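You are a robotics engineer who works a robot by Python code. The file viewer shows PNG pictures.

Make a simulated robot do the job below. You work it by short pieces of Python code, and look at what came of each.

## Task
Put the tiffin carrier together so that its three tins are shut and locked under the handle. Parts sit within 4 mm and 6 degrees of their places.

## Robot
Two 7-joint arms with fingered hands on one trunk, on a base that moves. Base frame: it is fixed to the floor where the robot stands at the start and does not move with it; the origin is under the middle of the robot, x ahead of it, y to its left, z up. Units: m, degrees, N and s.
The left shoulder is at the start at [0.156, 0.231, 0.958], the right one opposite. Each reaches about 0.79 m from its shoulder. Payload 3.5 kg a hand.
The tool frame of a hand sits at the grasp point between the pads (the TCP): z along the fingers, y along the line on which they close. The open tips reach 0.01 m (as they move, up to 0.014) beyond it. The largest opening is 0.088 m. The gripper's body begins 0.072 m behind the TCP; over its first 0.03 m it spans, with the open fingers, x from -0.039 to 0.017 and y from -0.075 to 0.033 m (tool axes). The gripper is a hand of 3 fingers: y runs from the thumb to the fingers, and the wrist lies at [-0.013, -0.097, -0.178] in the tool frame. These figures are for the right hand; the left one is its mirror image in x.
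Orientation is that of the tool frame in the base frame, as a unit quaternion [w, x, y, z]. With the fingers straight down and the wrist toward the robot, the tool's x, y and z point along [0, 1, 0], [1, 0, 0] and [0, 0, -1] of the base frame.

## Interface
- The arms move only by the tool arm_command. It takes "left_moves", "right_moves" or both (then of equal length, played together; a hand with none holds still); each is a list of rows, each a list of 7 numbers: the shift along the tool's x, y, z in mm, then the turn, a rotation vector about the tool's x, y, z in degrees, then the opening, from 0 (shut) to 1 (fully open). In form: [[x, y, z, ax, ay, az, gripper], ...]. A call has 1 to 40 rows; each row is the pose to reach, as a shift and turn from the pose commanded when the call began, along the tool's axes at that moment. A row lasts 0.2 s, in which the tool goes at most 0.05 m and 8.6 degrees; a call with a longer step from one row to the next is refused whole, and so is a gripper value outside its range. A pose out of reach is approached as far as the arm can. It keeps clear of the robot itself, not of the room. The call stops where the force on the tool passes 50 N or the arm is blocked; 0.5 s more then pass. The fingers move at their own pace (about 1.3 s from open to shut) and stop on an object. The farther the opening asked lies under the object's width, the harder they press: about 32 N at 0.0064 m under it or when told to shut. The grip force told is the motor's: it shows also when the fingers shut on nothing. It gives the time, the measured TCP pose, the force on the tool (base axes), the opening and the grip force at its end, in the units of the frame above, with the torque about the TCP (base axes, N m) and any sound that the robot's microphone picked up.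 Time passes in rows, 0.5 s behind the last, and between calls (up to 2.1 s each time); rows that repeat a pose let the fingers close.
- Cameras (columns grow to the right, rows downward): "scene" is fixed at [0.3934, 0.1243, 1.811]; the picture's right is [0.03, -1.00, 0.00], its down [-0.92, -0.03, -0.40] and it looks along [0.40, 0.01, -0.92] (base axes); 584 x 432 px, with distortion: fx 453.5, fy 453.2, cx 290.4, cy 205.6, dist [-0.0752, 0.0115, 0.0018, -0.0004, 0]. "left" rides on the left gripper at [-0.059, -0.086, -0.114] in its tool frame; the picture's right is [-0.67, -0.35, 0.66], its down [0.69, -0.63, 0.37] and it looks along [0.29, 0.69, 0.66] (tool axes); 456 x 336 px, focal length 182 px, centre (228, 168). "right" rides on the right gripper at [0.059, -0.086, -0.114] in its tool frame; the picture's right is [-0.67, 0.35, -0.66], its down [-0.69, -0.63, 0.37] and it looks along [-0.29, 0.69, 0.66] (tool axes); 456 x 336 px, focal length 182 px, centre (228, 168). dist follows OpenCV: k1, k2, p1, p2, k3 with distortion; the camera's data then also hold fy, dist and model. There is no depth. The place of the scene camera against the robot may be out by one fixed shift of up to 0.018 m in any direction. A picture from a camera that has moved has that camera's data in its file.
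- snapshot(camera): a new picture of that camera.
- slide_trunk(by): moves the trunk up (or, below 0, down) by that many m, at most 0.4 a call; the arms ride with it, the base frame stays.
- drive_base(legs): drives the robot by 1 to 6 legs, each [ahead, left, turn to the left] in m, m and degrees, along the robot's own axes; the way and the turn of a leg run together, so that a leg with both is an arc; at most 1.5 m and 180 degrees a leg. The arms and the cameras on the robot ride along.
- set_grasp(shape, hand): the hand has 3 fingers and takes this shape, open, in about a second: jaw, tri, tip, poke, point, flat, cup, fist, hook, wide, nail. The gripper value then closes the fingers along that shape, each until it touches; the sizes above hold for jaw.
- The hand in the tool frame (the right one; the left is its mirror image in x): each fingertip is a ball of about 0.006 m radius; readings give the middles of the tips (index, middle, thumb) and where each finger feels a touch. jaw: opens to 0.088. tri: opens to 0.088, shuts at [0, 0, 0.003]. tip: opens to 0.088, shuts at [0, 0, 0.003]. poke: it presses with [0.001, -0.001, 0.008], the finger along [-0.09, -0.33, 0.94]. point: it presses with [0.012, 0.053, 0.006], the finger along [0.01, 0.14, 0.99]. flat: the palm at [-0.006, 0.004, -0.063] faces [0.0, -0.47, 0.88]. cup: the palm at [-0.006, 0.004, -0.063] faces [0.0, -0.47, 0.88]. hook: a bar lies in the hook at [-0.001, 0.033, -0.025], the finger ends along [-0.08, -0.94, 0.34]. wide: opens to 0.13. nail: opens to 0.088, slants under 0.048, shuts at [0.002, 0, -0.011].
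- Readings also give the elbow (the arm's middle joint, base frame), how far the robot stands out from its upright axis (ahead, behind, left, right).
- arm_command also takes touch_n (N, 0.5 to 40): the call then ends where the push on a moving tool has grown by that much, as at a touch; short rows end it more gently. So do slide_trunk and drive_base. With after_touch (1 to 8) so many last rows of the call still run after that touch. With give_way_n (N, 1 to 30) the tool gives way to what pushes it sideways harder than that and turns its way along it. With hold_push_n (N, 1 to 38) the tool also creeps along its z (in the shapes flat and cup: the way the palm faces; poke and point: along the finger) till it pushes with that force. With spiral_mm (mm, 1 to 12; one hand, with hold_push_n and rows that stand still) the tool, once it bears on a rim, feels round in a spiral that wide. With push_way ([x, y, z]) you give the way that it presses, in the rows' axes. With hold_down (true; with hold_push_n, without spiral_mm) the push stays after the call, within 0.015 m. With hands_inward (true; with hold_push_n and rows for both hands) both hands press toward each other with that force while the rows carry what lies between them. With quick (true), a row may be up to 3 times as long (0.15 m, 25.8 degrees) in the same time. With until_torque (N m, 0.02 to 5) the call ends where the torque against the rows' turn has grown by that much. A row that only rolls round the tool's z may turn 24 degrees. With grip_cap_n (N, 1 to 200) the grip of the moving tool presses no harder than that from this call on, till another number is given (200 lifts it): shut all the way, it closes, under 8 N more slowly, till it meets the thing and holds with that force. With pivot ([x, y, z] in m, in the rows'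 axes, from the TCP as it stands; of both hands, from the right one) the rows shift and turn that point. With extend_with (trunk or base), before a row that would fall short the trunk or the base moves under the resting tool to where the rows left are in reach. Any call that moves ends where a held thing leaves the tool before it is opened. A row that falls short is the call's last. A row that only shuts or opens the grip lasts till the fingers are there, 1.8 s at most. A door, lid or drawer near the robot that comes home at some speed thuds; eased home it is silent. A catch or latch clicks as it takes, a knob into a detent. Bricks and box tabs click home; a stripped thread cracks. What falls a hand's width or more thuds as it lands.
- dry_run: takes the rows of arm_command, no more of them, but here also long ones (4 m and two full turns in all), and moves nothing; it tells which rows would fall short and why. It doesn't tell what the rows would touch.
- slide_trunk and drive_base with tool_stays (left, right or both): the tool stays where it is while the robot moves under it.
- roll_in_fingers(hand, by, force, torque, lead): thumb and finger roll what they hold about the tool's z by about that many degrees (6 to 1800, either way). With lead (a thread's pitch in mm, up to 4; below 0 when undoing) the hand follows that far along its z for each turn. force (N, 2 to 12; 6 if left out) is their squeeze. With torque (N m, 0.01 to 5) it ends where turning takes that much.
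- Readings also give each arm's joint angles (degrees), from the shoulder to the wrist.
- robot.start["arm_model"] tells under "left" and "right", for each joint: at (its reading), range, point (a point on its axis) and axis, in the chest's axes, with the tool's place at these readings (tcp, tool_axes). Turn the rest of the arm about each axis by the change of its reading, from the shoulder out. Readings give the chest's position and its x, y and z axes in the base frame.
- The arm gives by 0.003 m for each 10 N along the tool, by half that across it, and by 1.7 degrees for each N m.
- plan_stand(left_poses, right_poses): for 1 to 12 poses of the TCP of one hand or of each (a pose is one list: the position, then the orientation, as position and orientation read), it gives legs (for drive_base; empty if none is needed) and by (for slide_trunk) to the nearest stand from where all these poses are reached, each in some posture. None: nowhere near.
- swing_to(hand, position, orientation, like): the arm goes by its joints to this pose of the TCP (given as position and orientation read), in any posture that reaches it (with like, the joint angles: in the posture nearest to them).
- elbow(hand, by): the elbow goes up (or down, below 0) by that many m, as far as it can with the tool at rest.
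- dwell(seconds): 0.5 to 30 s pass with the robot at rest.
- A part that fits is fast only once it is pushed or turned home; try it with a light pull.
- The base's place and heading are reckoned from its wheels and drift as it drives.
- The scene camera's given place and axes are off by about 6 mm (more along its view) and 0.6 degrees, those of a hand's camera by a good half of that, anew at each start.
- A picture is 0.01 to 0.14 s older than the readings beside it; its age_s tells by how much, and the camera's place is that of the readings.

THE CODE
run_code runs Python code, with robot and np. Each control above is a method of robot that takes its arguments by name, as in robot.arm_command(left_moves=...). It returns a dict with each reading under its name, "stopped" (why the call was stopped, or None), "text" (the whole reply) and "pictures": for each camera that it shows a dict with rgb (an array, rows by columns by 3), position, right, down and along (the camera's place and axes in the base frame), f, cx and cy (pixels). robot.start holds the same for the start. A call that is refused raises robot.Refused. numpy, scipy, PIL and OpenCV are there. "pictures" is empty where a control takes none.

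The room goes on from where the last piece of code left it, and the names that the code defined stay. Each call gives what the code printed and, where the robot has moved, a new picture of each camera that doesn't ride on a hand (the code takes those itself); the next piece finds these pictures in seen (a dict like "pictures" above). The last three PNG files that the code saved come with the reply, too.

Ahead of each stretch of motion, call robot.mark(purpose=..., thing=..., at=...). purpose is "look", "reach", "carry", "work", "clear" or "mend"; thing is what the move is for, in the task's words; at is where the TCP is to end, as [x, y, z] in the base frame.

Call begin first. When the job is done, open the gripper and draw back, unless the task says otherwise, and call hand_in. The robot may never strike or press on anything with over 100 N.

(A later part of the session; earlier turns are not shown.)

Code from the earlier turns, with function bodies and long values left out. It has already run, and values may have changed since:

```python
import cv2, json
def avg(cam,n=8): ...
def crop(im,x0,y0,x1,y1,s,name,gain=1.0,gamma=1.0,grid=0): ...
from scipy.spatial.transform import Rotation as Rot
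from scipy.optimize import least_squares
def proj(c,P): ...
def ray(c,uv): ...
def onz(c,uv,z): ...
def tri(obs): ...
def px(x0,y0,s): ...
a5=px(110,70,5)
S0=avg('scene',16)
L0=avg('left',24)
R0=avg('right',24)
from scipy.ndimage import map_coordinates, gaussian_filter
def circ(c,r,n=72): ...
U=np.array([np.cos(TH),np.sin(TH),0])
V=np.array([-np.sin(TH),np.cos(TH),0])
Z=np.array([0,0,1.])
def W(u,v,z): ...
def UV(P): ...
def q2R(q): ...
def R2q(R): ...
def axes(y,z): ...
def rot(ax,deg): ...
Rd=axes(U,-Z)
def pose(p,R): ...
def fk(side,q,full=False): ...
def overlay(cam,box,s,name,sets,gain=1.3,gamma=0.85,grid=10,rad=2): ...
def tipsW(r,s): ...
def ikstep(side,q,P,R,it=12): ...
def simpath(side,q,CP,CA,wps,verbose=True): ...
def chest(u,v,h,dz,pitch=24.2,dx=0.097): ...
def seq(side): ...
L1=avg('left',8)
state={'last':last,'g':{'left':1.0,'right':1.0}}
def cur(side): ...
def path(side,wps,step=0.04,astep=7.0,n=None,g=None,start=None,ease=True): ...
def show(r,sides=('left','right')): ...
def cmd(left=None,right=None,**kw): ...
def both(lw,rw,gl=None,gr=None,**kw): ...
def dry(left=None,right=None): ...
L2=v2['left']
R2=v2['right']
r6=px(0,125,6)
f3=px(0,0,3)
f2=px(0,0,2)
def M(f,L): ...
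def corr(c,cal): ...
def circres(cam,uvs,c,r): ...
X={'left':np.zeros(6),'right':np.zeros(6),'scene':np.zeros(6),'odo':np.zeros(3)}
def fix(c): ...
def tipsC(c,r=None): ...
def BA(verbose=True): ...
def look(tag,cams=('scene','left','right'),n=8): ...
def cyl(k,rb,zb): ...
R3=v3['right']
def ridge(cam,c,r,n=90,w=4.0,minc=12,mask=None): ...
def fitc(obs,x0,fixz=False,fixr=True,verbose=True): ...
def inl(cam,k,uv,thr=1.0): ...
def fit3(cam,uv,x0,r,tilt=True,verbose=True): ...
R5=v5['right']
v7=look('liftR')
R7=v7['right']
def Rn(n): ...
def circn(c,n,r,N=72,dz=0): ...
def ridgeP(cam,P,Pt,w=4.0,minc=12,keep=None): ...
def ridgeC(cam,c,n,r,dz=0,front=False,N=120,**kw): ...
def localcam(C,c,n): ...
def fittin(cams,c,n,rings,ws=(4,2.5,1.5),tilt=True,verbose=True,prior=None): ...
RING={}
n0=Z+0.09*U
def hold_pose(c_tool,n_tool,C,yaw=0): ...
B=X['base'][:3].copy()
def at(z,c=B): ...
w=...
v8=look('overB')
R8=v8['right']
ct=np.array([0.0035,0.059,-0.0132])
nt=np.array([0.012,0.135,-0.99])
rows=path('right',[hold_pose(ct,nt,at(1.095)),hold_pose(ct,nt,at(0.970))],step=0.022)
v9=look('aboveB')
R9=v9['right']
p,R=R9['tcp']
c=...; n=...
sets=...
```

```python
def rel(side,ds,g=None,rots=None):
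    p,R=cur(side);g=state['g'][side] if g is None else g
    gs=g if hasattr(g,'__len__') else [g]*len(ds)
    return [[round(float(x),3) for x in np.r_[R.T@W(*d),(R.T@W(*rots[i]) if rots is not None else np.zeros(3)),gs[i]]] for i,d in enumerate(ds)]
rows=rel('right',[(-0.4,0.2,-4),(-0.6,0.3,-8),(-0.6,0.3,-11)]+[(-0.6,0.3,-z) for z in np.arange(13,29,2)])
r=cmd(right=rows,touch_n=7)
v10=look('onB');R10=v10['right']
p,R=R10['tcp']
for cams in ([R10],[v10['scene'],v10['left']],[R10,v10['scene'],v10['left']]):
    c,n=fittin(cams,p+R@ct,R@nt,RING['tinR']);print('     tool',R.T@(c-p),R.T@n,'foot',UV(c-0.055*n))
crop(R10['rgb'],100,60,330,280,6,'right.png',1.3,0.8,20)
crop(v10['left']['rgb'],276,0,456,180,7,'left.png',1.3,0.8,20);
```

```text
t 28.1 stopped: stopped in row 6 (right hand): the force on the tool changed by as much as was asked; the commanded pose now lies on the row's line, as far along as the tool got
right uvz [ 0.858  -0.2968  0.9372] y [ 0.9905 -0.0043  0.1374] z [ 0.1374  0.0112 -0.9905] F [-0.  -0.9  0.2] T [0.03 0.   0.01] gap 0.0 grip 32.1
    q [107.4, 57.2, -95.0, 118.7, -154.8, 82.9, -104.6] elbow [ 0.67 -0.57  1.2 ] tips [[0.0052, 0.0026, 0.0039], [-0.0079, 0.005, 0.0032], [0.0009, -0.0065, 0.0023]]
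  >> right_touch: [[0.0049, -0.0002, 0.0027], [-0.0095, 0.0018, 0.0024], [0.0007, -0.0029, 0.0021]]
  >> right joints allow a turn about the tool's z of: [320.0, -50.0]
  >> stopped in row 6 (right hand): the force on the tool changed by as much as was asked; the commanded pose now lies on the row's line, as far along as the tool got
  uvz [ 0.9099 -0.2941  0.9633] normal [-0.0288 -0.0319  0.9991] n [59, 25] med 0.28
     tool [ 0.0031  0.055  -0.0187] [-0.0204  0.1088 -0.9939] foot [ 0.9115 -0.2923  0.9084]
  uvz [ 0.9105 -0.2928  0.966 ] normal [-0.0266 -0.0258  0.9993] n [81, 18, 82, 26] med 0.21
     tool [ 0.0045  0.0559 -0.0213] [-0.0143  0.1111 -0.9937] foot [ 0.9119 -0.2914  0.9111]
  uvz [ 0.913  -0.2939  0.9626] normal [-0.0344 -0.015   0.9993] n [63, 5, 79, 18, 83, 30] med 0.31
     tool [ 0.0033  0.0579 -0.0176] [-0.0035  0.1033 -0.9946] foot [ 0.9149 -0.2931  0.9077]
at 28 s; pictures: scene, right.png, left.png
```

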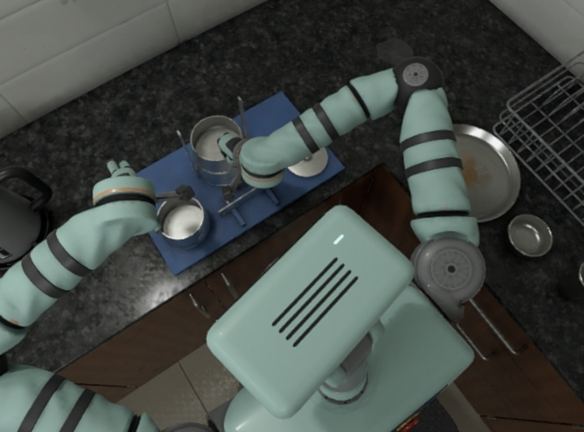

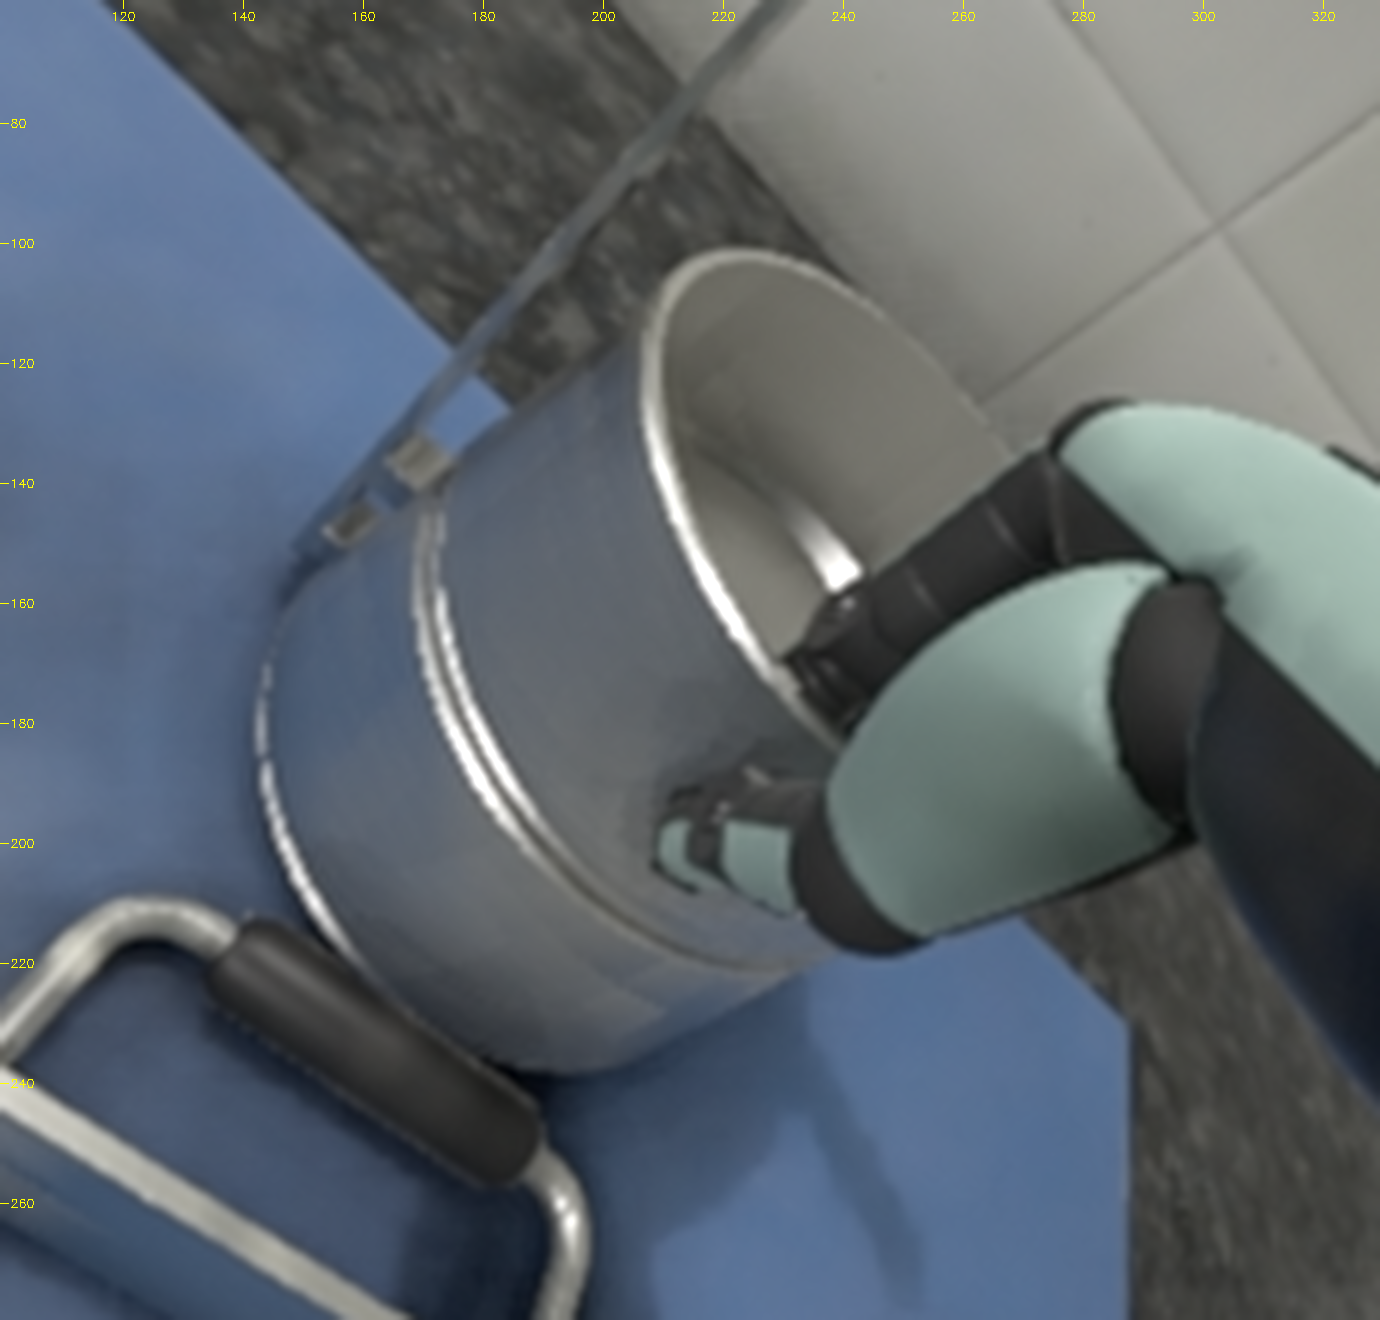

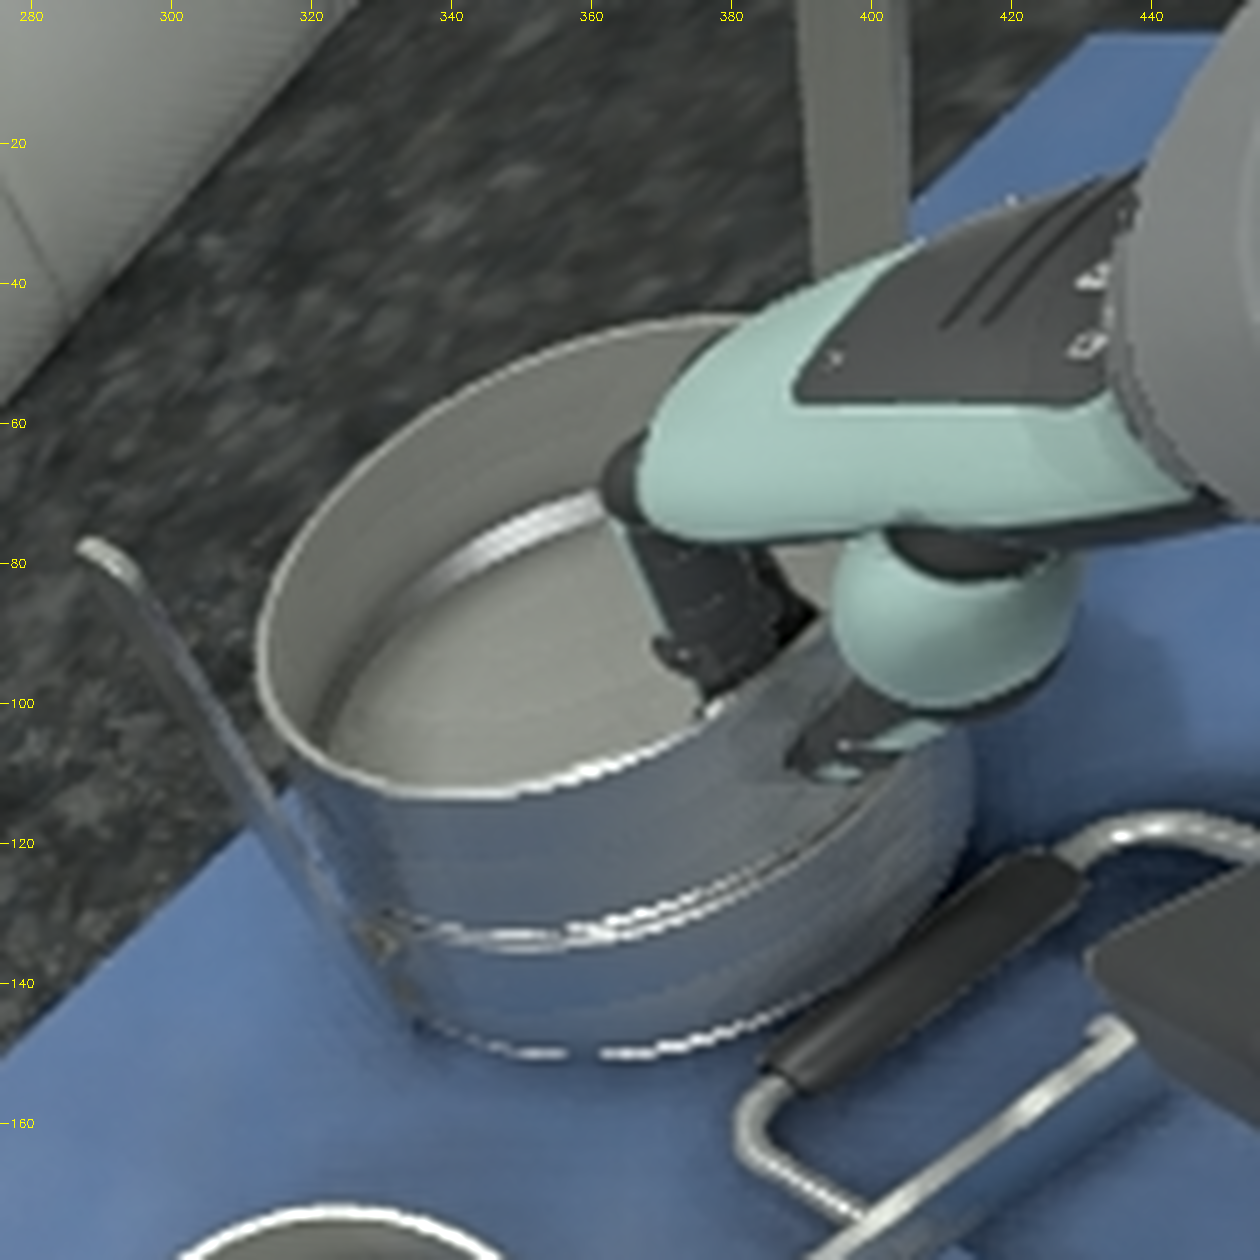

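```python
def patchshift(a,b,x,y,h=10):
    A=a[y-h:y+h+1,x-h:x+h+1].mean(2).astype(np.float32);Bm=b[max(0,y-h-5):y+h+6,max(0,x-h-5):x+h+6].mean(2).astype(np.float32)
    A4=cv2.resize(A,None,fx=6,fy=6,interpolation=cv2.INTER_CUBIC);B4=cv2.resize(Bm,None,fx=6,fy=6,interpolation=cv2.INTER_CUBIC)
    m=cv2.matchTemplate(B4,A4,cv2.TM_CCOEFF_NORMED);_,mx,_,loc=cv2.minMaxLoc(m)
    return np.array(loc)/6-5,round(mx,2)
Lc=v10['left']
for (x,y) in [(290,80),(254,172),(331,284),(384,186),(386,152),(440,204),(292,200),(230,90),(175,22)]:
    print((x,y),patchshift(L2['rgb'],Lc['rgb'],x,y), )
for P in (X['upL'],X['matBL'],X['matFL'],X['plateL']): print(proj(corr(Lc,X),P)-proj(corr(L2,X),P))
for (x,y) in [(178,132),(239,98),(218,211),(210,182)]:
    print('scene',(x,y),patchshift(S0['rgb'],v10['scene']['rgb'],x,y,5), )
crop(v10['scene']['rgb'],175,105,255,195,12,'a.png',1.5,0.9,10)
crop(R10['rgb'],150,120,250,235,11,'right.png',1.2,0.9,10);
```

```text
(290, 80) (array([ 0.5   , -0.3333]), 0.97)
(254, 172) (array([0.1667, 0.    ]), 1.0)
(331, 284) (array([0.3333, 0.    ]), 0.98)
(384, 186) (array([0.5, 0. ]), 0.98)
(386, 152) (array([ 0.3333, -0.1667]), 0.95)
(440, 204) (array([0.5, 0. ]), 0.98)
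(292, 200) (array([ 0.3333, -0.1667]), 0.97)
(230, 90) (array([ 0.1667, -0.1667]), 1.0)
(175, 22) (array([ 0.1667, -0.1667]), 0.99)
[[1.2279 1.5913]]
[[0.7011 0.513 ]]
[[0.9265 0.1031]]
[[0.5247 0.6209]]
scene (178, 132) (array([ 0.    , -0.3333]), 0.99)
scene (239, 98) (array([-0.1667, -0.5   ]), 0.97)
scene (218, 211) (array([0., 0.]), 0.99)
scene (210, 182) (array([-2.1667, -1.    ]), 0.8)
at 28 s; pictures: a.png, right.png
```

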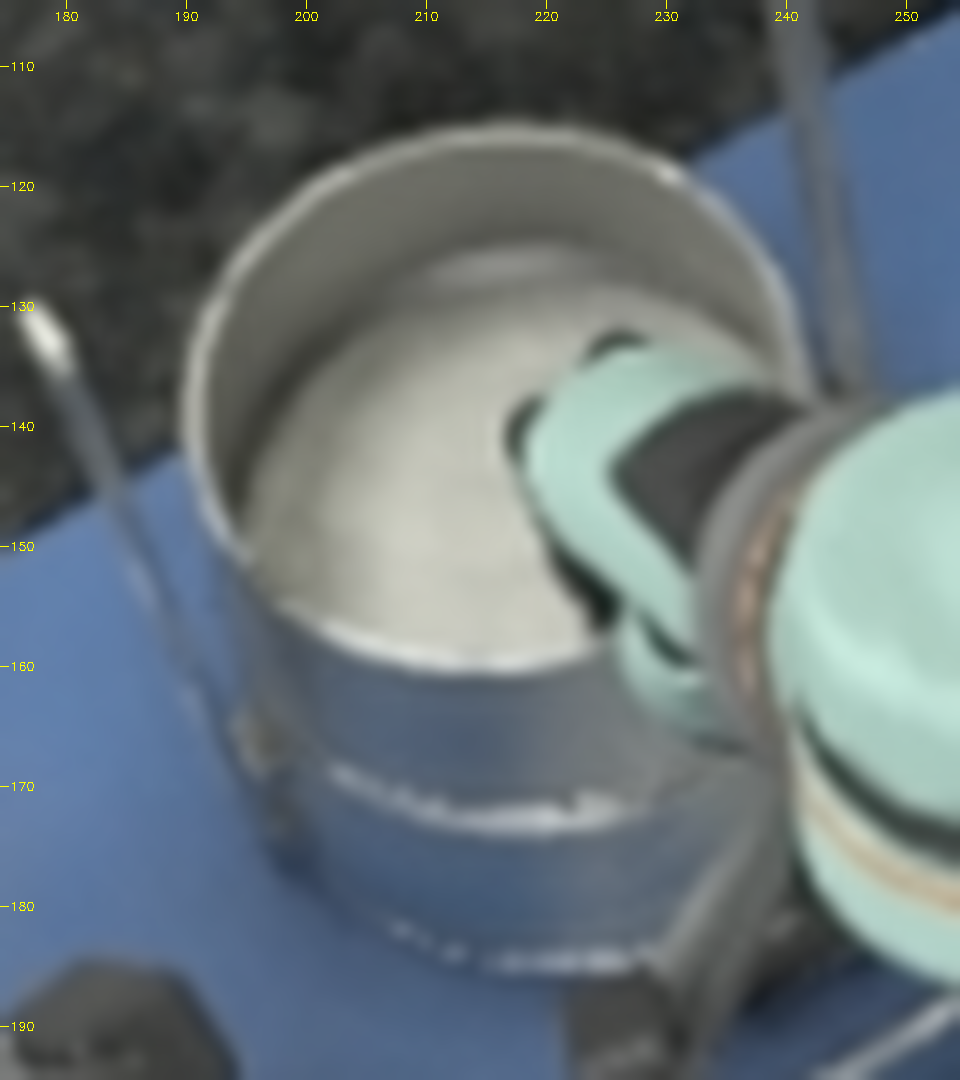

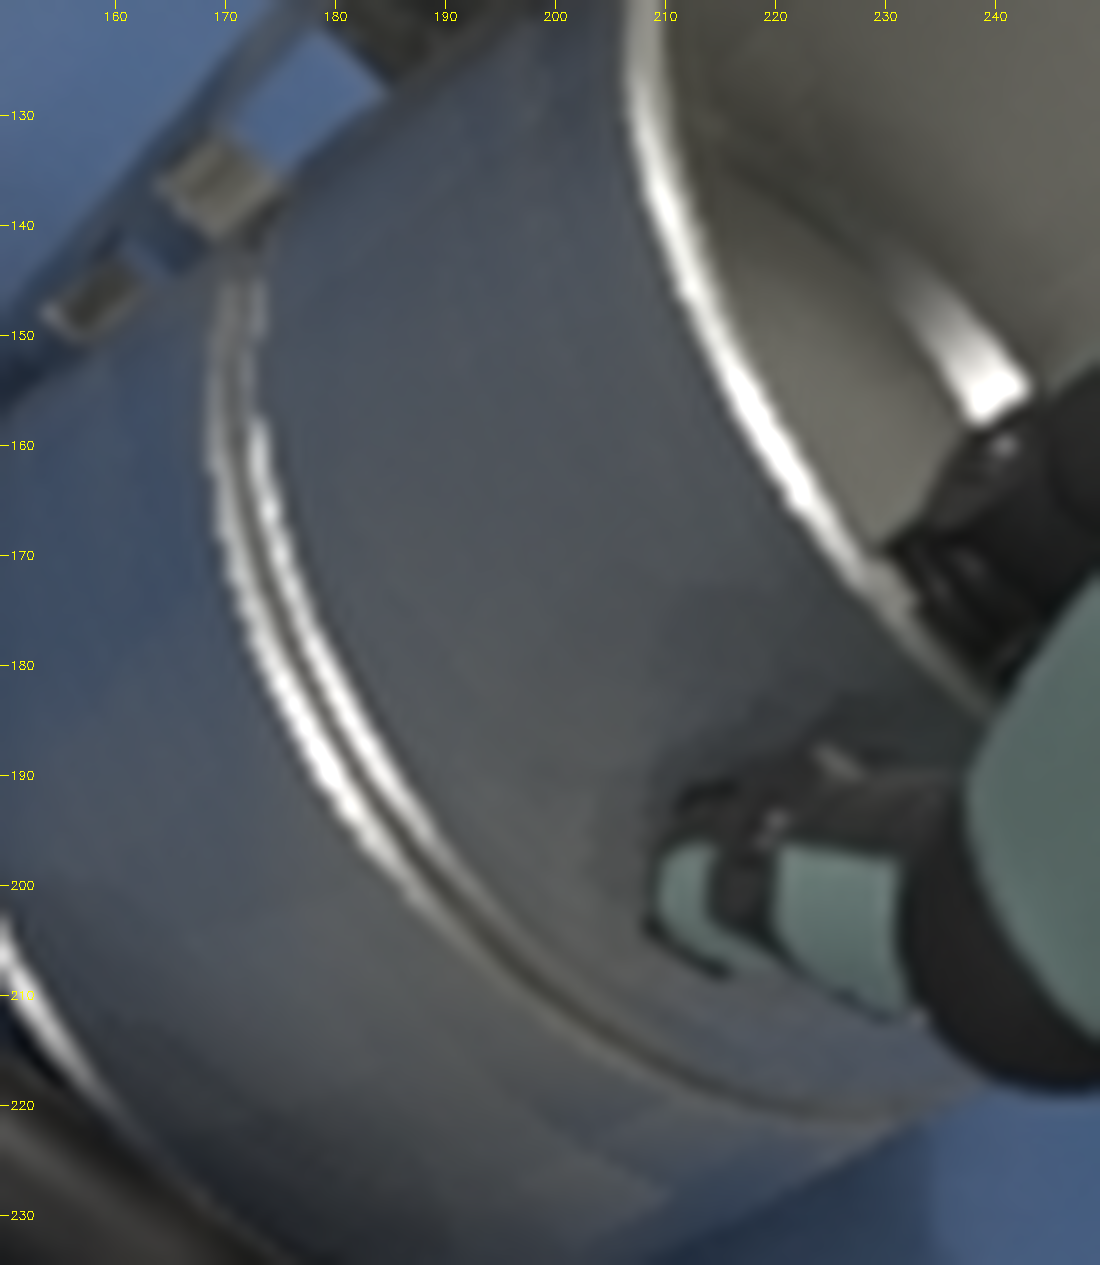

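```python
def tieL(c):
    sh=np.mean([patchshift(L2['rgb'],c['rgb'],x,y)[0] for x,y in [(254,172),(331,284),(292,200),(230,90)]],0)+[0.08,0]
    d=dict(L2);d['rgb']=c['rgb'];d['cx']=L2['cx']+sh[0];d['cy']=L2['cy']+sh[1];print('  shift',sh);return d
rimonly=lambda k:[(X[k][3],0,False)]
print('base before',end='');fittin([S0,L2],B,Z,rimonly('base'),ws=(2,1.5))
print('tinR before',end='');fittin([S0,L2],X['tinR'],Z,rimonly('tinR'),ws=(2,1.5))
for v in (v9,v10):
    Lt=tieL(v['left']);p,R=v['right']['tcp']
    c,n=fittin([v['scene'],Lt],p+R@ct,R@nt,rimonly('tinR'));print('     foot',UV(c-0.055*n))
    c,n=fittin([v['scene'],Lt],c,n,[RING['tinR'][0],(.0605,-.050,True)],ws=(1.5,1));print('     foot',UV(c-0.055*n))
    print('base bottom',end='');fittin([v['scene'],Lt],B,Z,[RING['base'][1]],ws=(2,1.5),tilt=False)
print('base bottom before',end='');fittin([S0,L2],B,Z,[RING['base'][1]],ws=(2,1.5),tilt=False)
```

```text
base before  uvz [ 0.9146 -0.2933  0.9048] normal [ 0.0075 -0.0072  0.9999] n [82, 116] med 0.13
tinR before  uvz [ 0.9446 -0.4426  0.9035] normal [-0.0015 -0.0091  1.    ] n [109, 49] med 0.11
  shift [0.33   0.0417]
  uvz [ 0.9154 -0.2938  0.9698] normal [-0.0057 -0.0256  0.9997] n [94, 79] med 0.12
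     foot [ 0.9157 -0.2924  0.9149]
  uvz [ 0.9168 -0.2943  0.9685] normal [-0.005  -0.0169  0.9998] n [90, 14, 76, 21] med 0.14
     foot [ 0.9171 -0.2933  0.9135]
base bottom  uvz [ 0.9179 -0.2954  0.8959] normal [0. 0. 1.] n [2, 10] med 0.1
  shift [ 0.33   -0.0833]
  uvz [ 0.9136 -0.2936  0.9601] normal [-0.0371 -0.0144  0.9992] n [80, 85] med 0.14
     foot [ 0.9157 -0.2928  0.9051]
  uvz [ 0.9127 -0.2933  0.9609] normal [-0.04  -0.021  0.999] n [71, 19, 83, 15] med 0.11
     foot [ 0.9149 -0.2922  0.9059]
base bottom  uvz [ 0.918  -0.2956  0.8973] normal [0. 0. 1.] n [11, 20] med 0.13
base bottom before  uvz [ 0.9156 -0.2934  0.9026] normal [0. 0. 1.] n [9, 20] med 0.09
at 28 s; pictures: none, as the robot has not moved
```

```python
robot.mark(purpose='work',thing='middle tin',at=W(.857,-.297,.931).tolist())
rows=rel('right',[(-0.8,0,-0.3),(-1.5,0,-0.8),(-1.5,0,-2),(-1.5,0,-3.5),(-1.5,0,-5),(-1.5,0,-6.5),(-1.5,0,-8),(-1.5,0,-9.5)])
r=cmd(right=rows,touch_n=10)
def checkR(tag):
    v=look(tag);Lt=tieL(v['left']);p,R=v['right']['tcp']
    c,n=fittin([v['scene'],Lt],p+R@ct,R@nt,rimonly('tinR'));print('     foot',UV(c-0.055*n))
    for (x,y) in [(178,132),(239,98)]: print('scene',(x,y),patchshift(S0['rgb'],v['scene']['rgb'],x,y,5), )
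    crop(v['right']['rgb'],130,90,290,250,7,'right.png',1.2,0.9,10)
    crop(v['left']['rgb'],276,20,436,170,7,'left.png',1.3,0.8,20)
    return v
v11=checkR('press1')
```

```text
t 30.0 stopped: stopped in row 7 (right hand): the force on the tool changed by as much as was asked; the commanded pose now lies on the row's line, as far along as the tool got
right uvz [ 0.8576 -0.2961  0.9376] y [ 0.9905 -0.0043  0.1374] z [ 0.1374  0.0112 -0.9905] F [-0.2  0.7  1.5] T [-0.03  0.01  0.04] gap 0.0 grip 31.8
    q [107.5, 57.2, -95.1, 119.0, -155.0, 83.2, -104.4] elbow [ 0.67 -0.57  1.2 ] tips [[0.0052, 0.0026, 0.0039], [-0.0075, 0.0037, 0.0022], [0.0009, -0.0065, 0.0023]]
  >> right_touch: [[0.0051, 0.0006, 0.0022], [-0.0082, 0.002, 0.003], [0.0014, -0.0026, 0.0025]]
  >> right joints allow a turn about the tool's z of: [320.0, -50.0]
  >> stopped in row 7 (right hand): the force on the tool changed by as much as was asked; the commanded pose now lies on the row's line, as far along as the tool got
  shift [0.3717 0.0833]
  uvz [ 0.9123 -0.2938  0.9601] normal [-0.0369 -0.0121  0.9992] n [88, 85] med 0.16
     foot [ 0.9143 -0.2932  0.9051]
scene (178, 132) (array([0.1667, 0.    ]), 0.99)
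scene (239, 98) (array([0.3333, 0.1667]), 0.98)
at 30 s; pictures: scene, right.png, left.png
```

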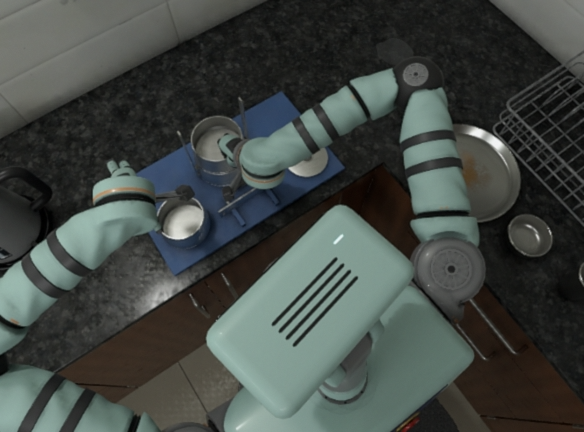

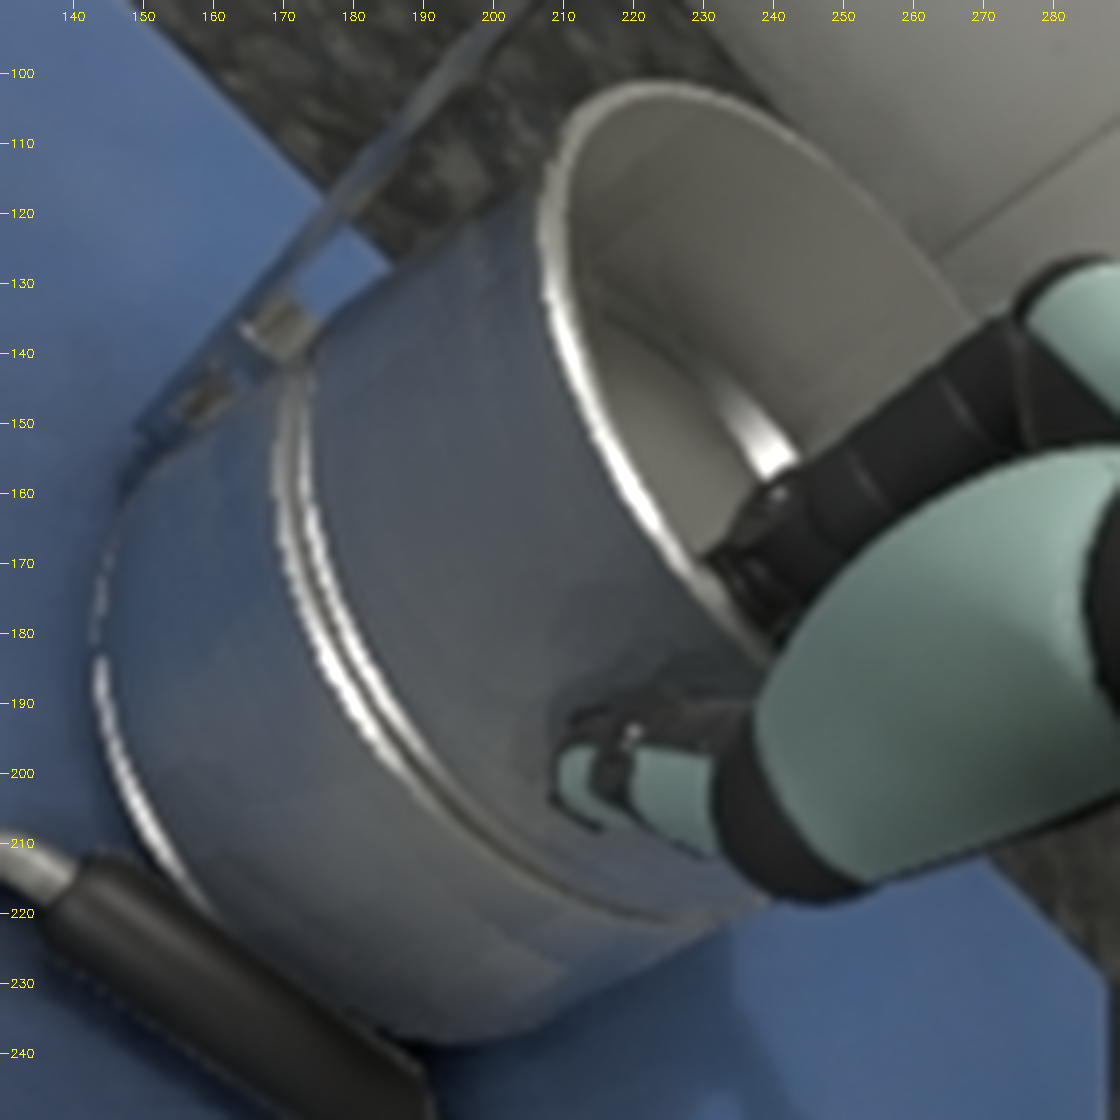

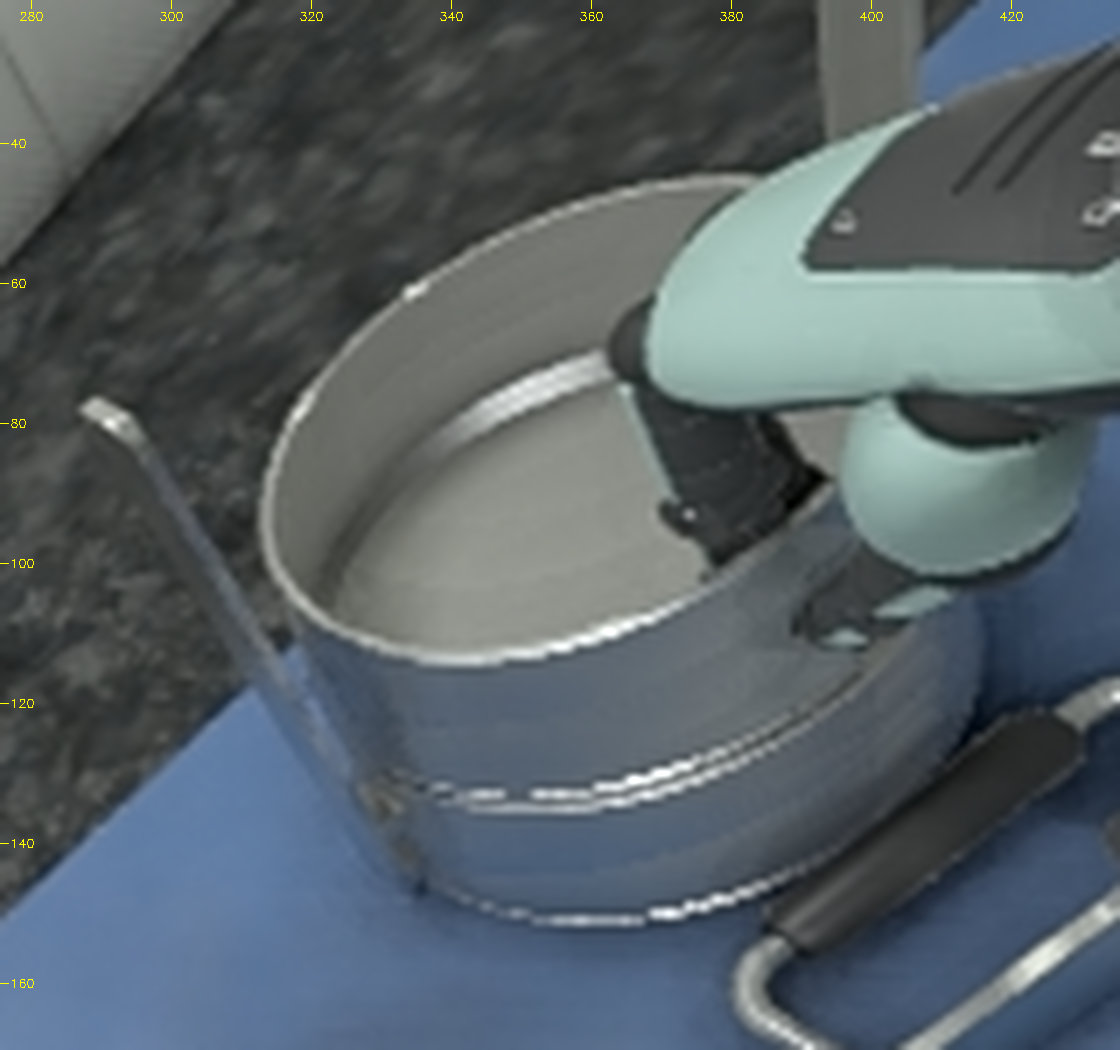

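```python
crop(v8['left']['rgb'],255,0,415,95,8,'left.png',1.6,0.9,10)
crop(R5['rgb'],60,110,260,260,6,'right.png',1.6,0.8,10)
crop(L1['rgb'],385,5,456,180,7,'a.png',1.5,0.8,10)
g5=px(60,60,5);g6=px(100,60,6)
for c,s in ((R8,'right'),(R9,'right'),(R10,'right')): pass
print('BR',UV(tri([(corr(R8,X),g5(895,906)),(corr(R9,X),g6(1099,1035)),(corr(R2,X),r6(1108,607)),(corr(S0,X),px(230,80,11)(568,118)),(corr(v8['left'],X),px(200,0,5)(1160,23))])[0]))
print('BL',tri([(corr(R8,X),g5(108,219)),(corr(L2,X),f3(762,516)),(corr(S0,X),a5(50,568)),(corr(L1,X),f2(670,257))]))
```

```text
BR [ 1.0078 -0.523   0.8492]
BL (array([0.8501, 0.5459, 0.8477]), [[-1.0, 0.6], [0.1, 0.3], [-0.0, -0.1], [-0.6, -0.7]])
at 30 s; pictures: left.png, right.png, a.png
```

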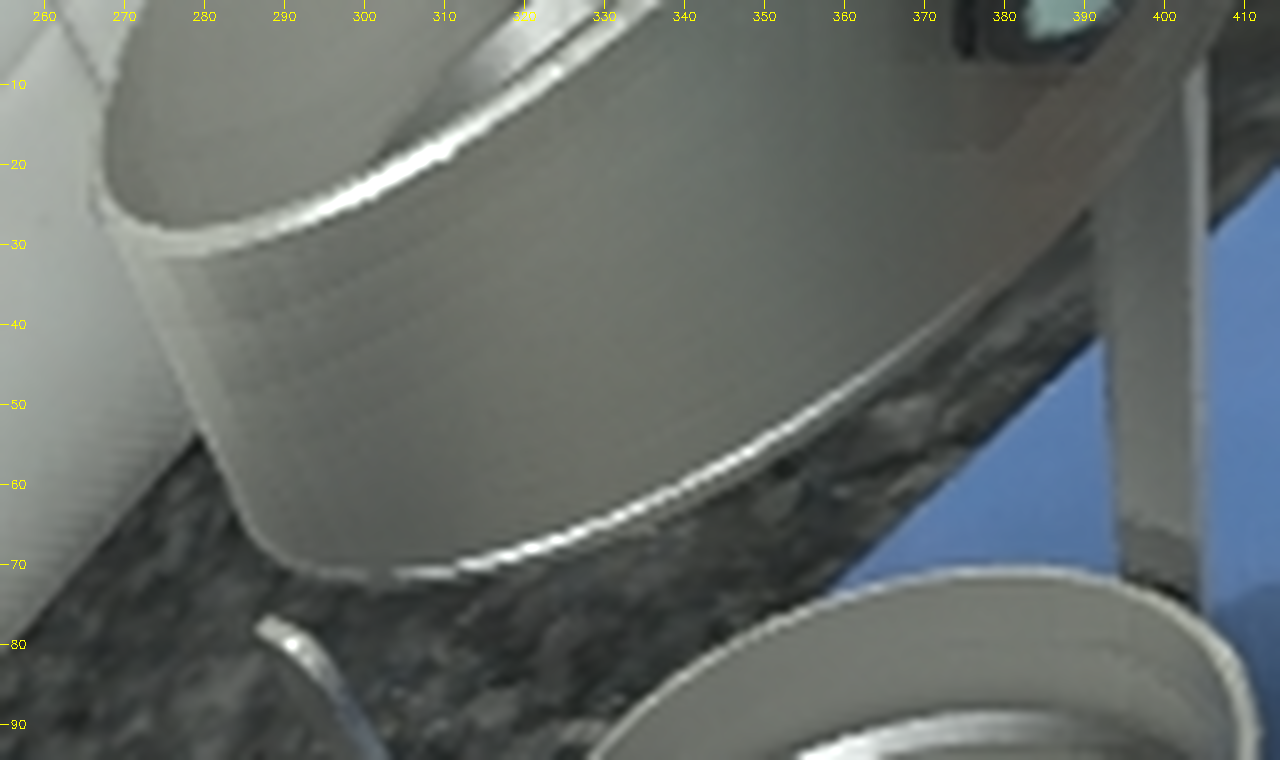

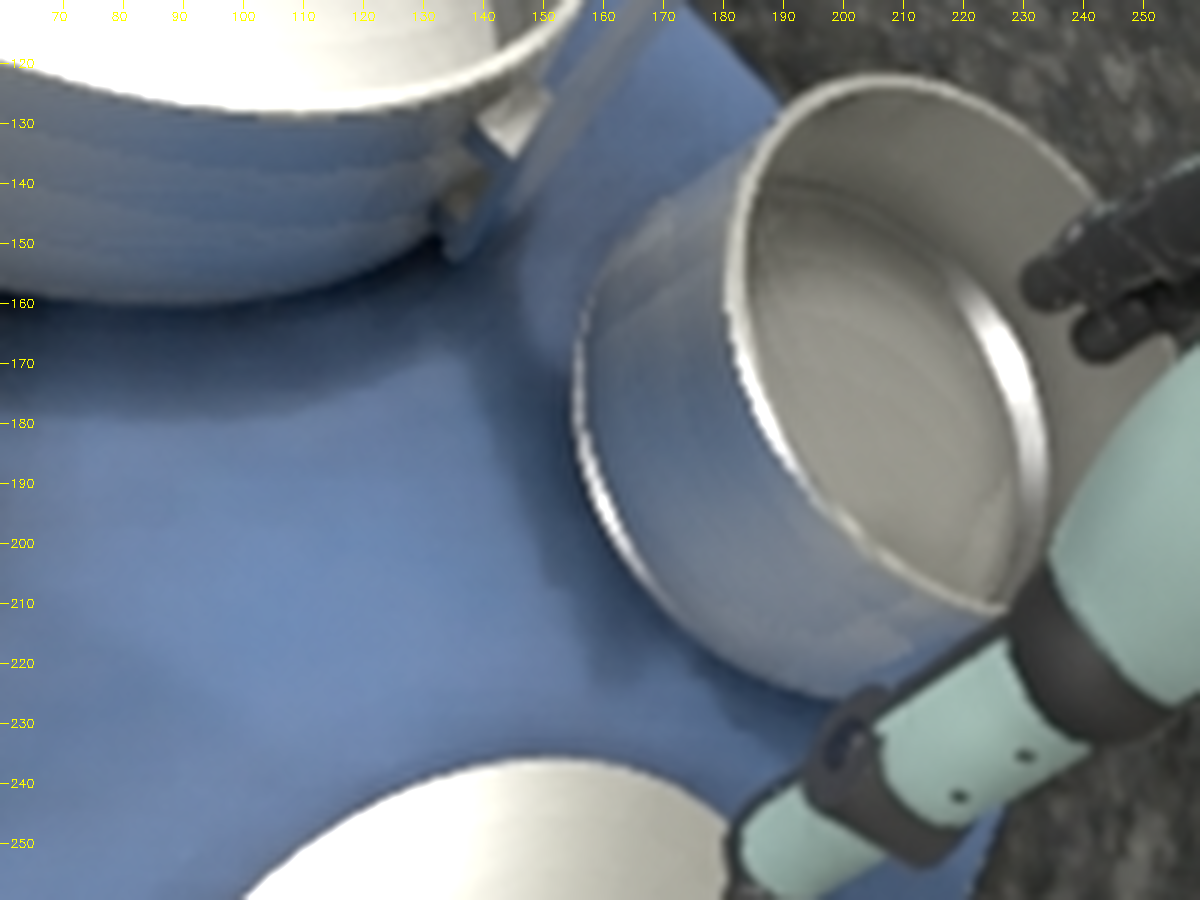

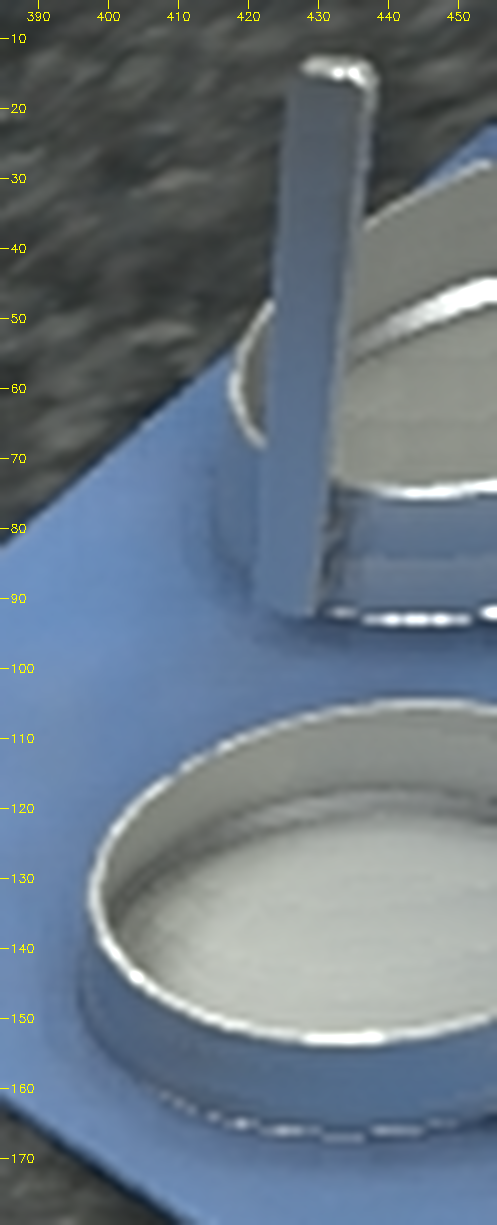

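```python
robot.mark(purpose='clear',thing='middle tin',at=W(.8576,-.296,.9376).tolist())
r=cmd(right=[[0,0,0,0,0,0,0.3]])
v12=checkR('released')
```

```text
t 32.1 stopped: None
right uvz [ 0.857  -0.2956  0.9357] y [ 0.9905 -0.0061  0.1373] z [ 0.1374  0.011  -0.9905] F [-0.3 -0.6  0. ] T [-0.02  0.01  0.01] gap 0.0241 grip 0.0
    q [107.4, 57.2, -95.2, 119.1, -155.2, 83.2, -104.2] elbow [ 0.67 -0.57  1.2 ] tips [[0.0048, 0.0193, 0.0036], [-0.0089, 0.0194, 0.0022], [-0.0001, -0.0197, 0.0027]]
  >> left_mean force: [-0.07, -0.1, 0.22]
  >> right_mean force: [-0.18, 0.11, 0.71]
  >> right joints allow a turn about the tool's z of: [320.0, -50.0]
  shift [0.3717 0.0417]
  uvz [ 0.913  -0.2938  0.9592] normal [-0.0322 -0.0079  0.9995] n [93, 87] med 0.17
     foot [ 0.9148 -0.2934  0.9043]
scene (178, 132) (array([0.3333, 0.3333]), 0.99)
scene (239, 98) (array([0.1667, 0.    ]), 0.98)
at 32 s; pictures: scene, right.png, left.png
```

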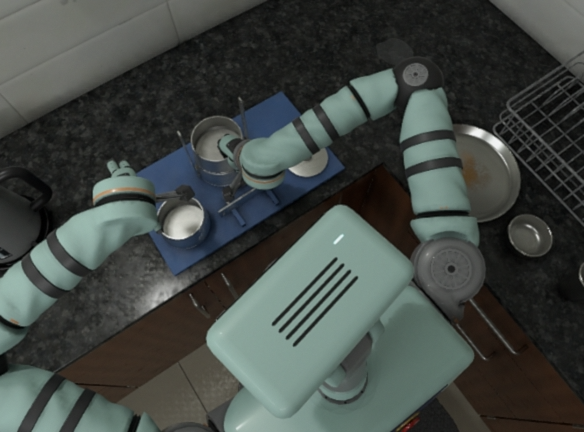

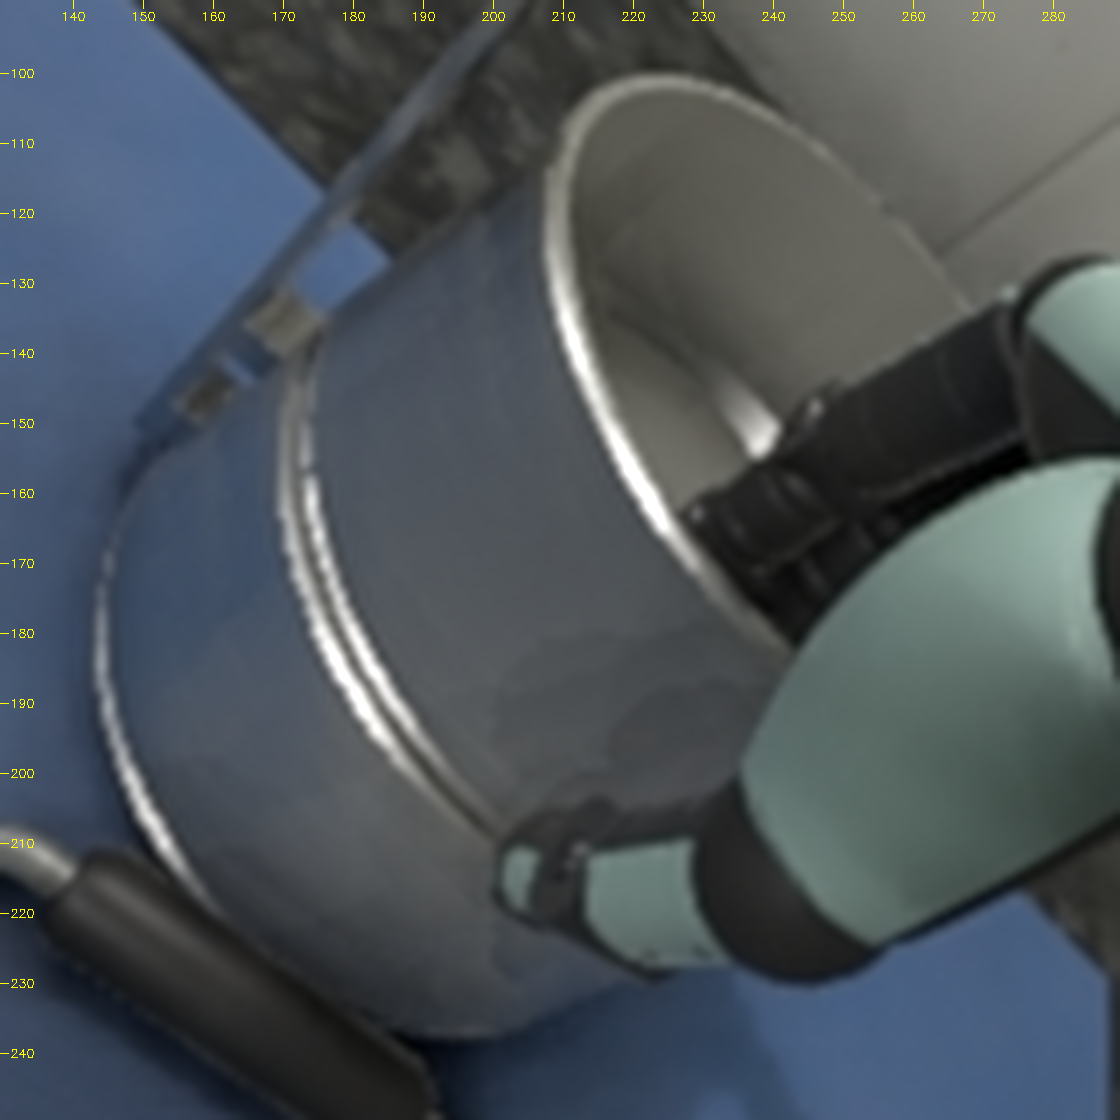

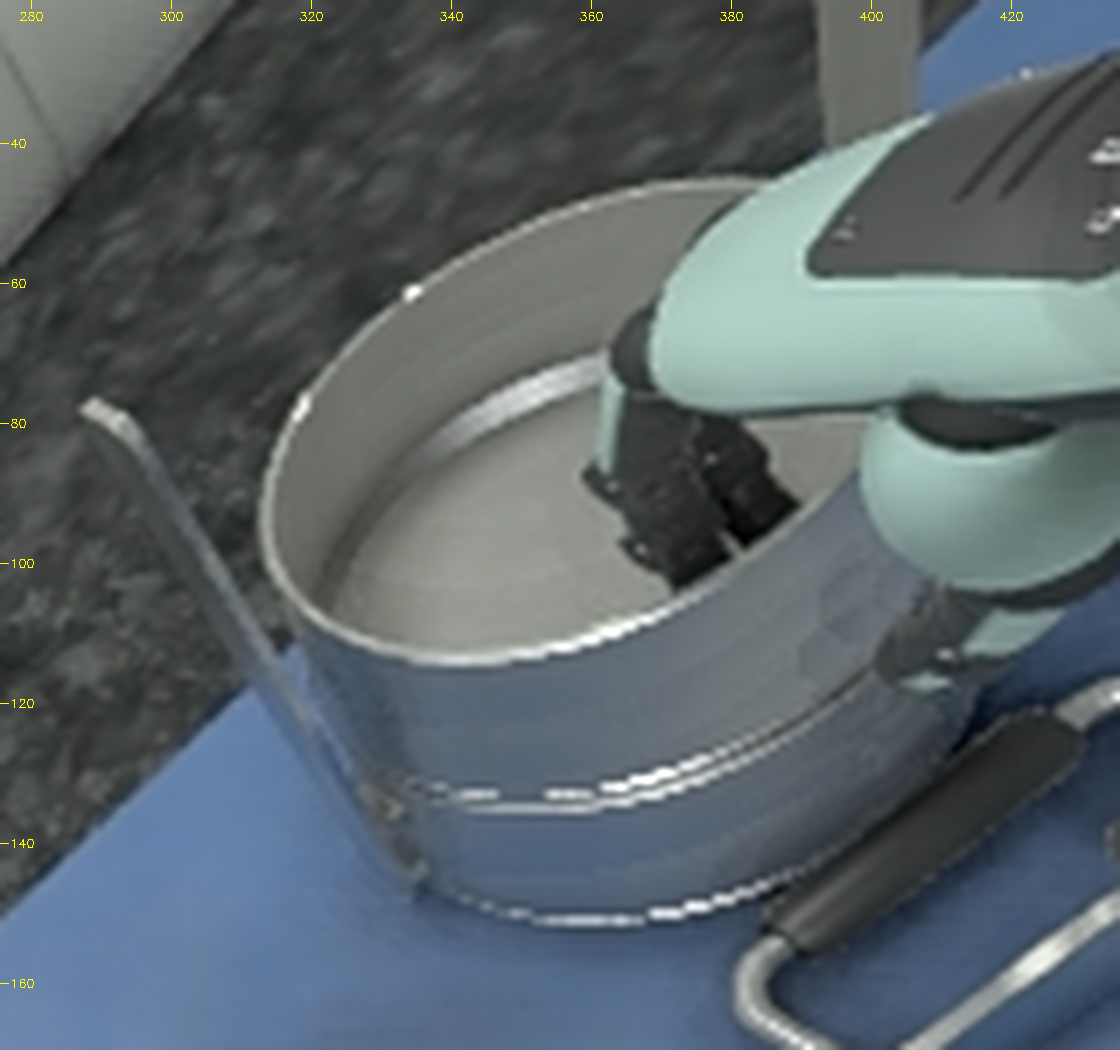

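```python
robot.mark(purpose='work',thing='middle tin',at=W(.968,-.293,.965).tolist())
p,R=cur('right');Rt=rot(V,-8)@Rd
rows=path('right',[(p+[0,0,.030],R),(W(.875,-.294,.982),Rt),(W(.95,-.293,.984),Rt),(W(.968,-.2925,.977),Rt)],step=0.025)
gs=np.interp(np.arange(len(rows)),[0,2,4,len(rows)],[.3,.3,0.02,0.02])
for rr,g in zip(rows,gs): rr[6]=float(g)
r=cmd(right=rows)
rows=rel('right',[(0,0,-z) for z in (3,6,8,10,12,14,16,18,20,22,24)],g=0.02)
r=cmd(right=rows,touch_n=15)
def checkT(tag,k,c0,n0=Z):
    v=look(tag);Lt=tieL(v['left'])
    c,n=fittin([v['scene'],Lt],c0,n0,rimonly(k));print('     foot',UV(c-0.055*n))
    for (x,y) in [(178,132),(239,98)]: print('scene',(x,y),patchshift(S0['rgb'],v['scene']['rgb'],x,y,5), )
    crop(v['right']['rgb'],0,0,456,336,3,'right.png',1.2,0.9,20)
    crop(v['left']['rgb'],276,20,436,170,7,'left.png',1.3,0.8,20)
    return v
v13=checkT('pressfar','tinR',W(.914,-.2935,.958))
```

```text
t 34.1 stopped: None
right uvz [ 0.9676 -0.2927  0.9788] y [0.9905 0.0053 0.1375] z [ 0.1374  0.0028 -0.9905] F [ 1.2 -0.2  0.1] T [0.02 0.03 0.03] gap 0.0036 grip 0.0
    q [108.5, 50.1, -91.4, 90.9, -139.9, 71.9, -122.3] elbow [ 0.69 -0.54  1.19] tips [[0.0052, 0.0034, 0.0022], [-0.0094, 0.0041, 0.0007], [-0.0014, 0.0014, -0.0012]]
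  >> right joints allow a turn about the tool's z of: [100.0, -30.0]
t 36.8 stopped: None
right uvz [ 0.9665 -0.2932  0.9536] y [0.9905 0.0053 0.1375] z [ 0.1374  0.0028 -0.9905] F [-0.3  0.5 -0.7] T [0.02 0.03 0.  ] gap 0.0011 grip 0.1
    q [106.1, 49.4, -92.2, 91.3, -142.6, 70.5, -119.5] elbow [ 0.68 -0.54  1.18] tips [[0.004, 0.0062, 0.0049], [-0.0087, 0.006, 0.0028], [0.0003, -0.0065, 0.0022]]
  >> right_touch: [-, -, [0.0006, -0.0009, 0.0035]]
  >> right joints allow a turn about the tool's z of: [100.0, -40.0]
  shift [0.3717 0.0417]
  uvz [ 0.9159 -0.295   0.9564] normal [-0.044  0.011  0.999] n [30, 94] med 0.1
     foot [ 0.9184 -0.2956  0.9015]
scene (178, 132) (array([0.1667, 0.1667]), 0.99)
scene (239, 98) (array([-5.    ,  4.6667]), 0.37)
at 37 s; pictures: scene, right.png, left.png
```

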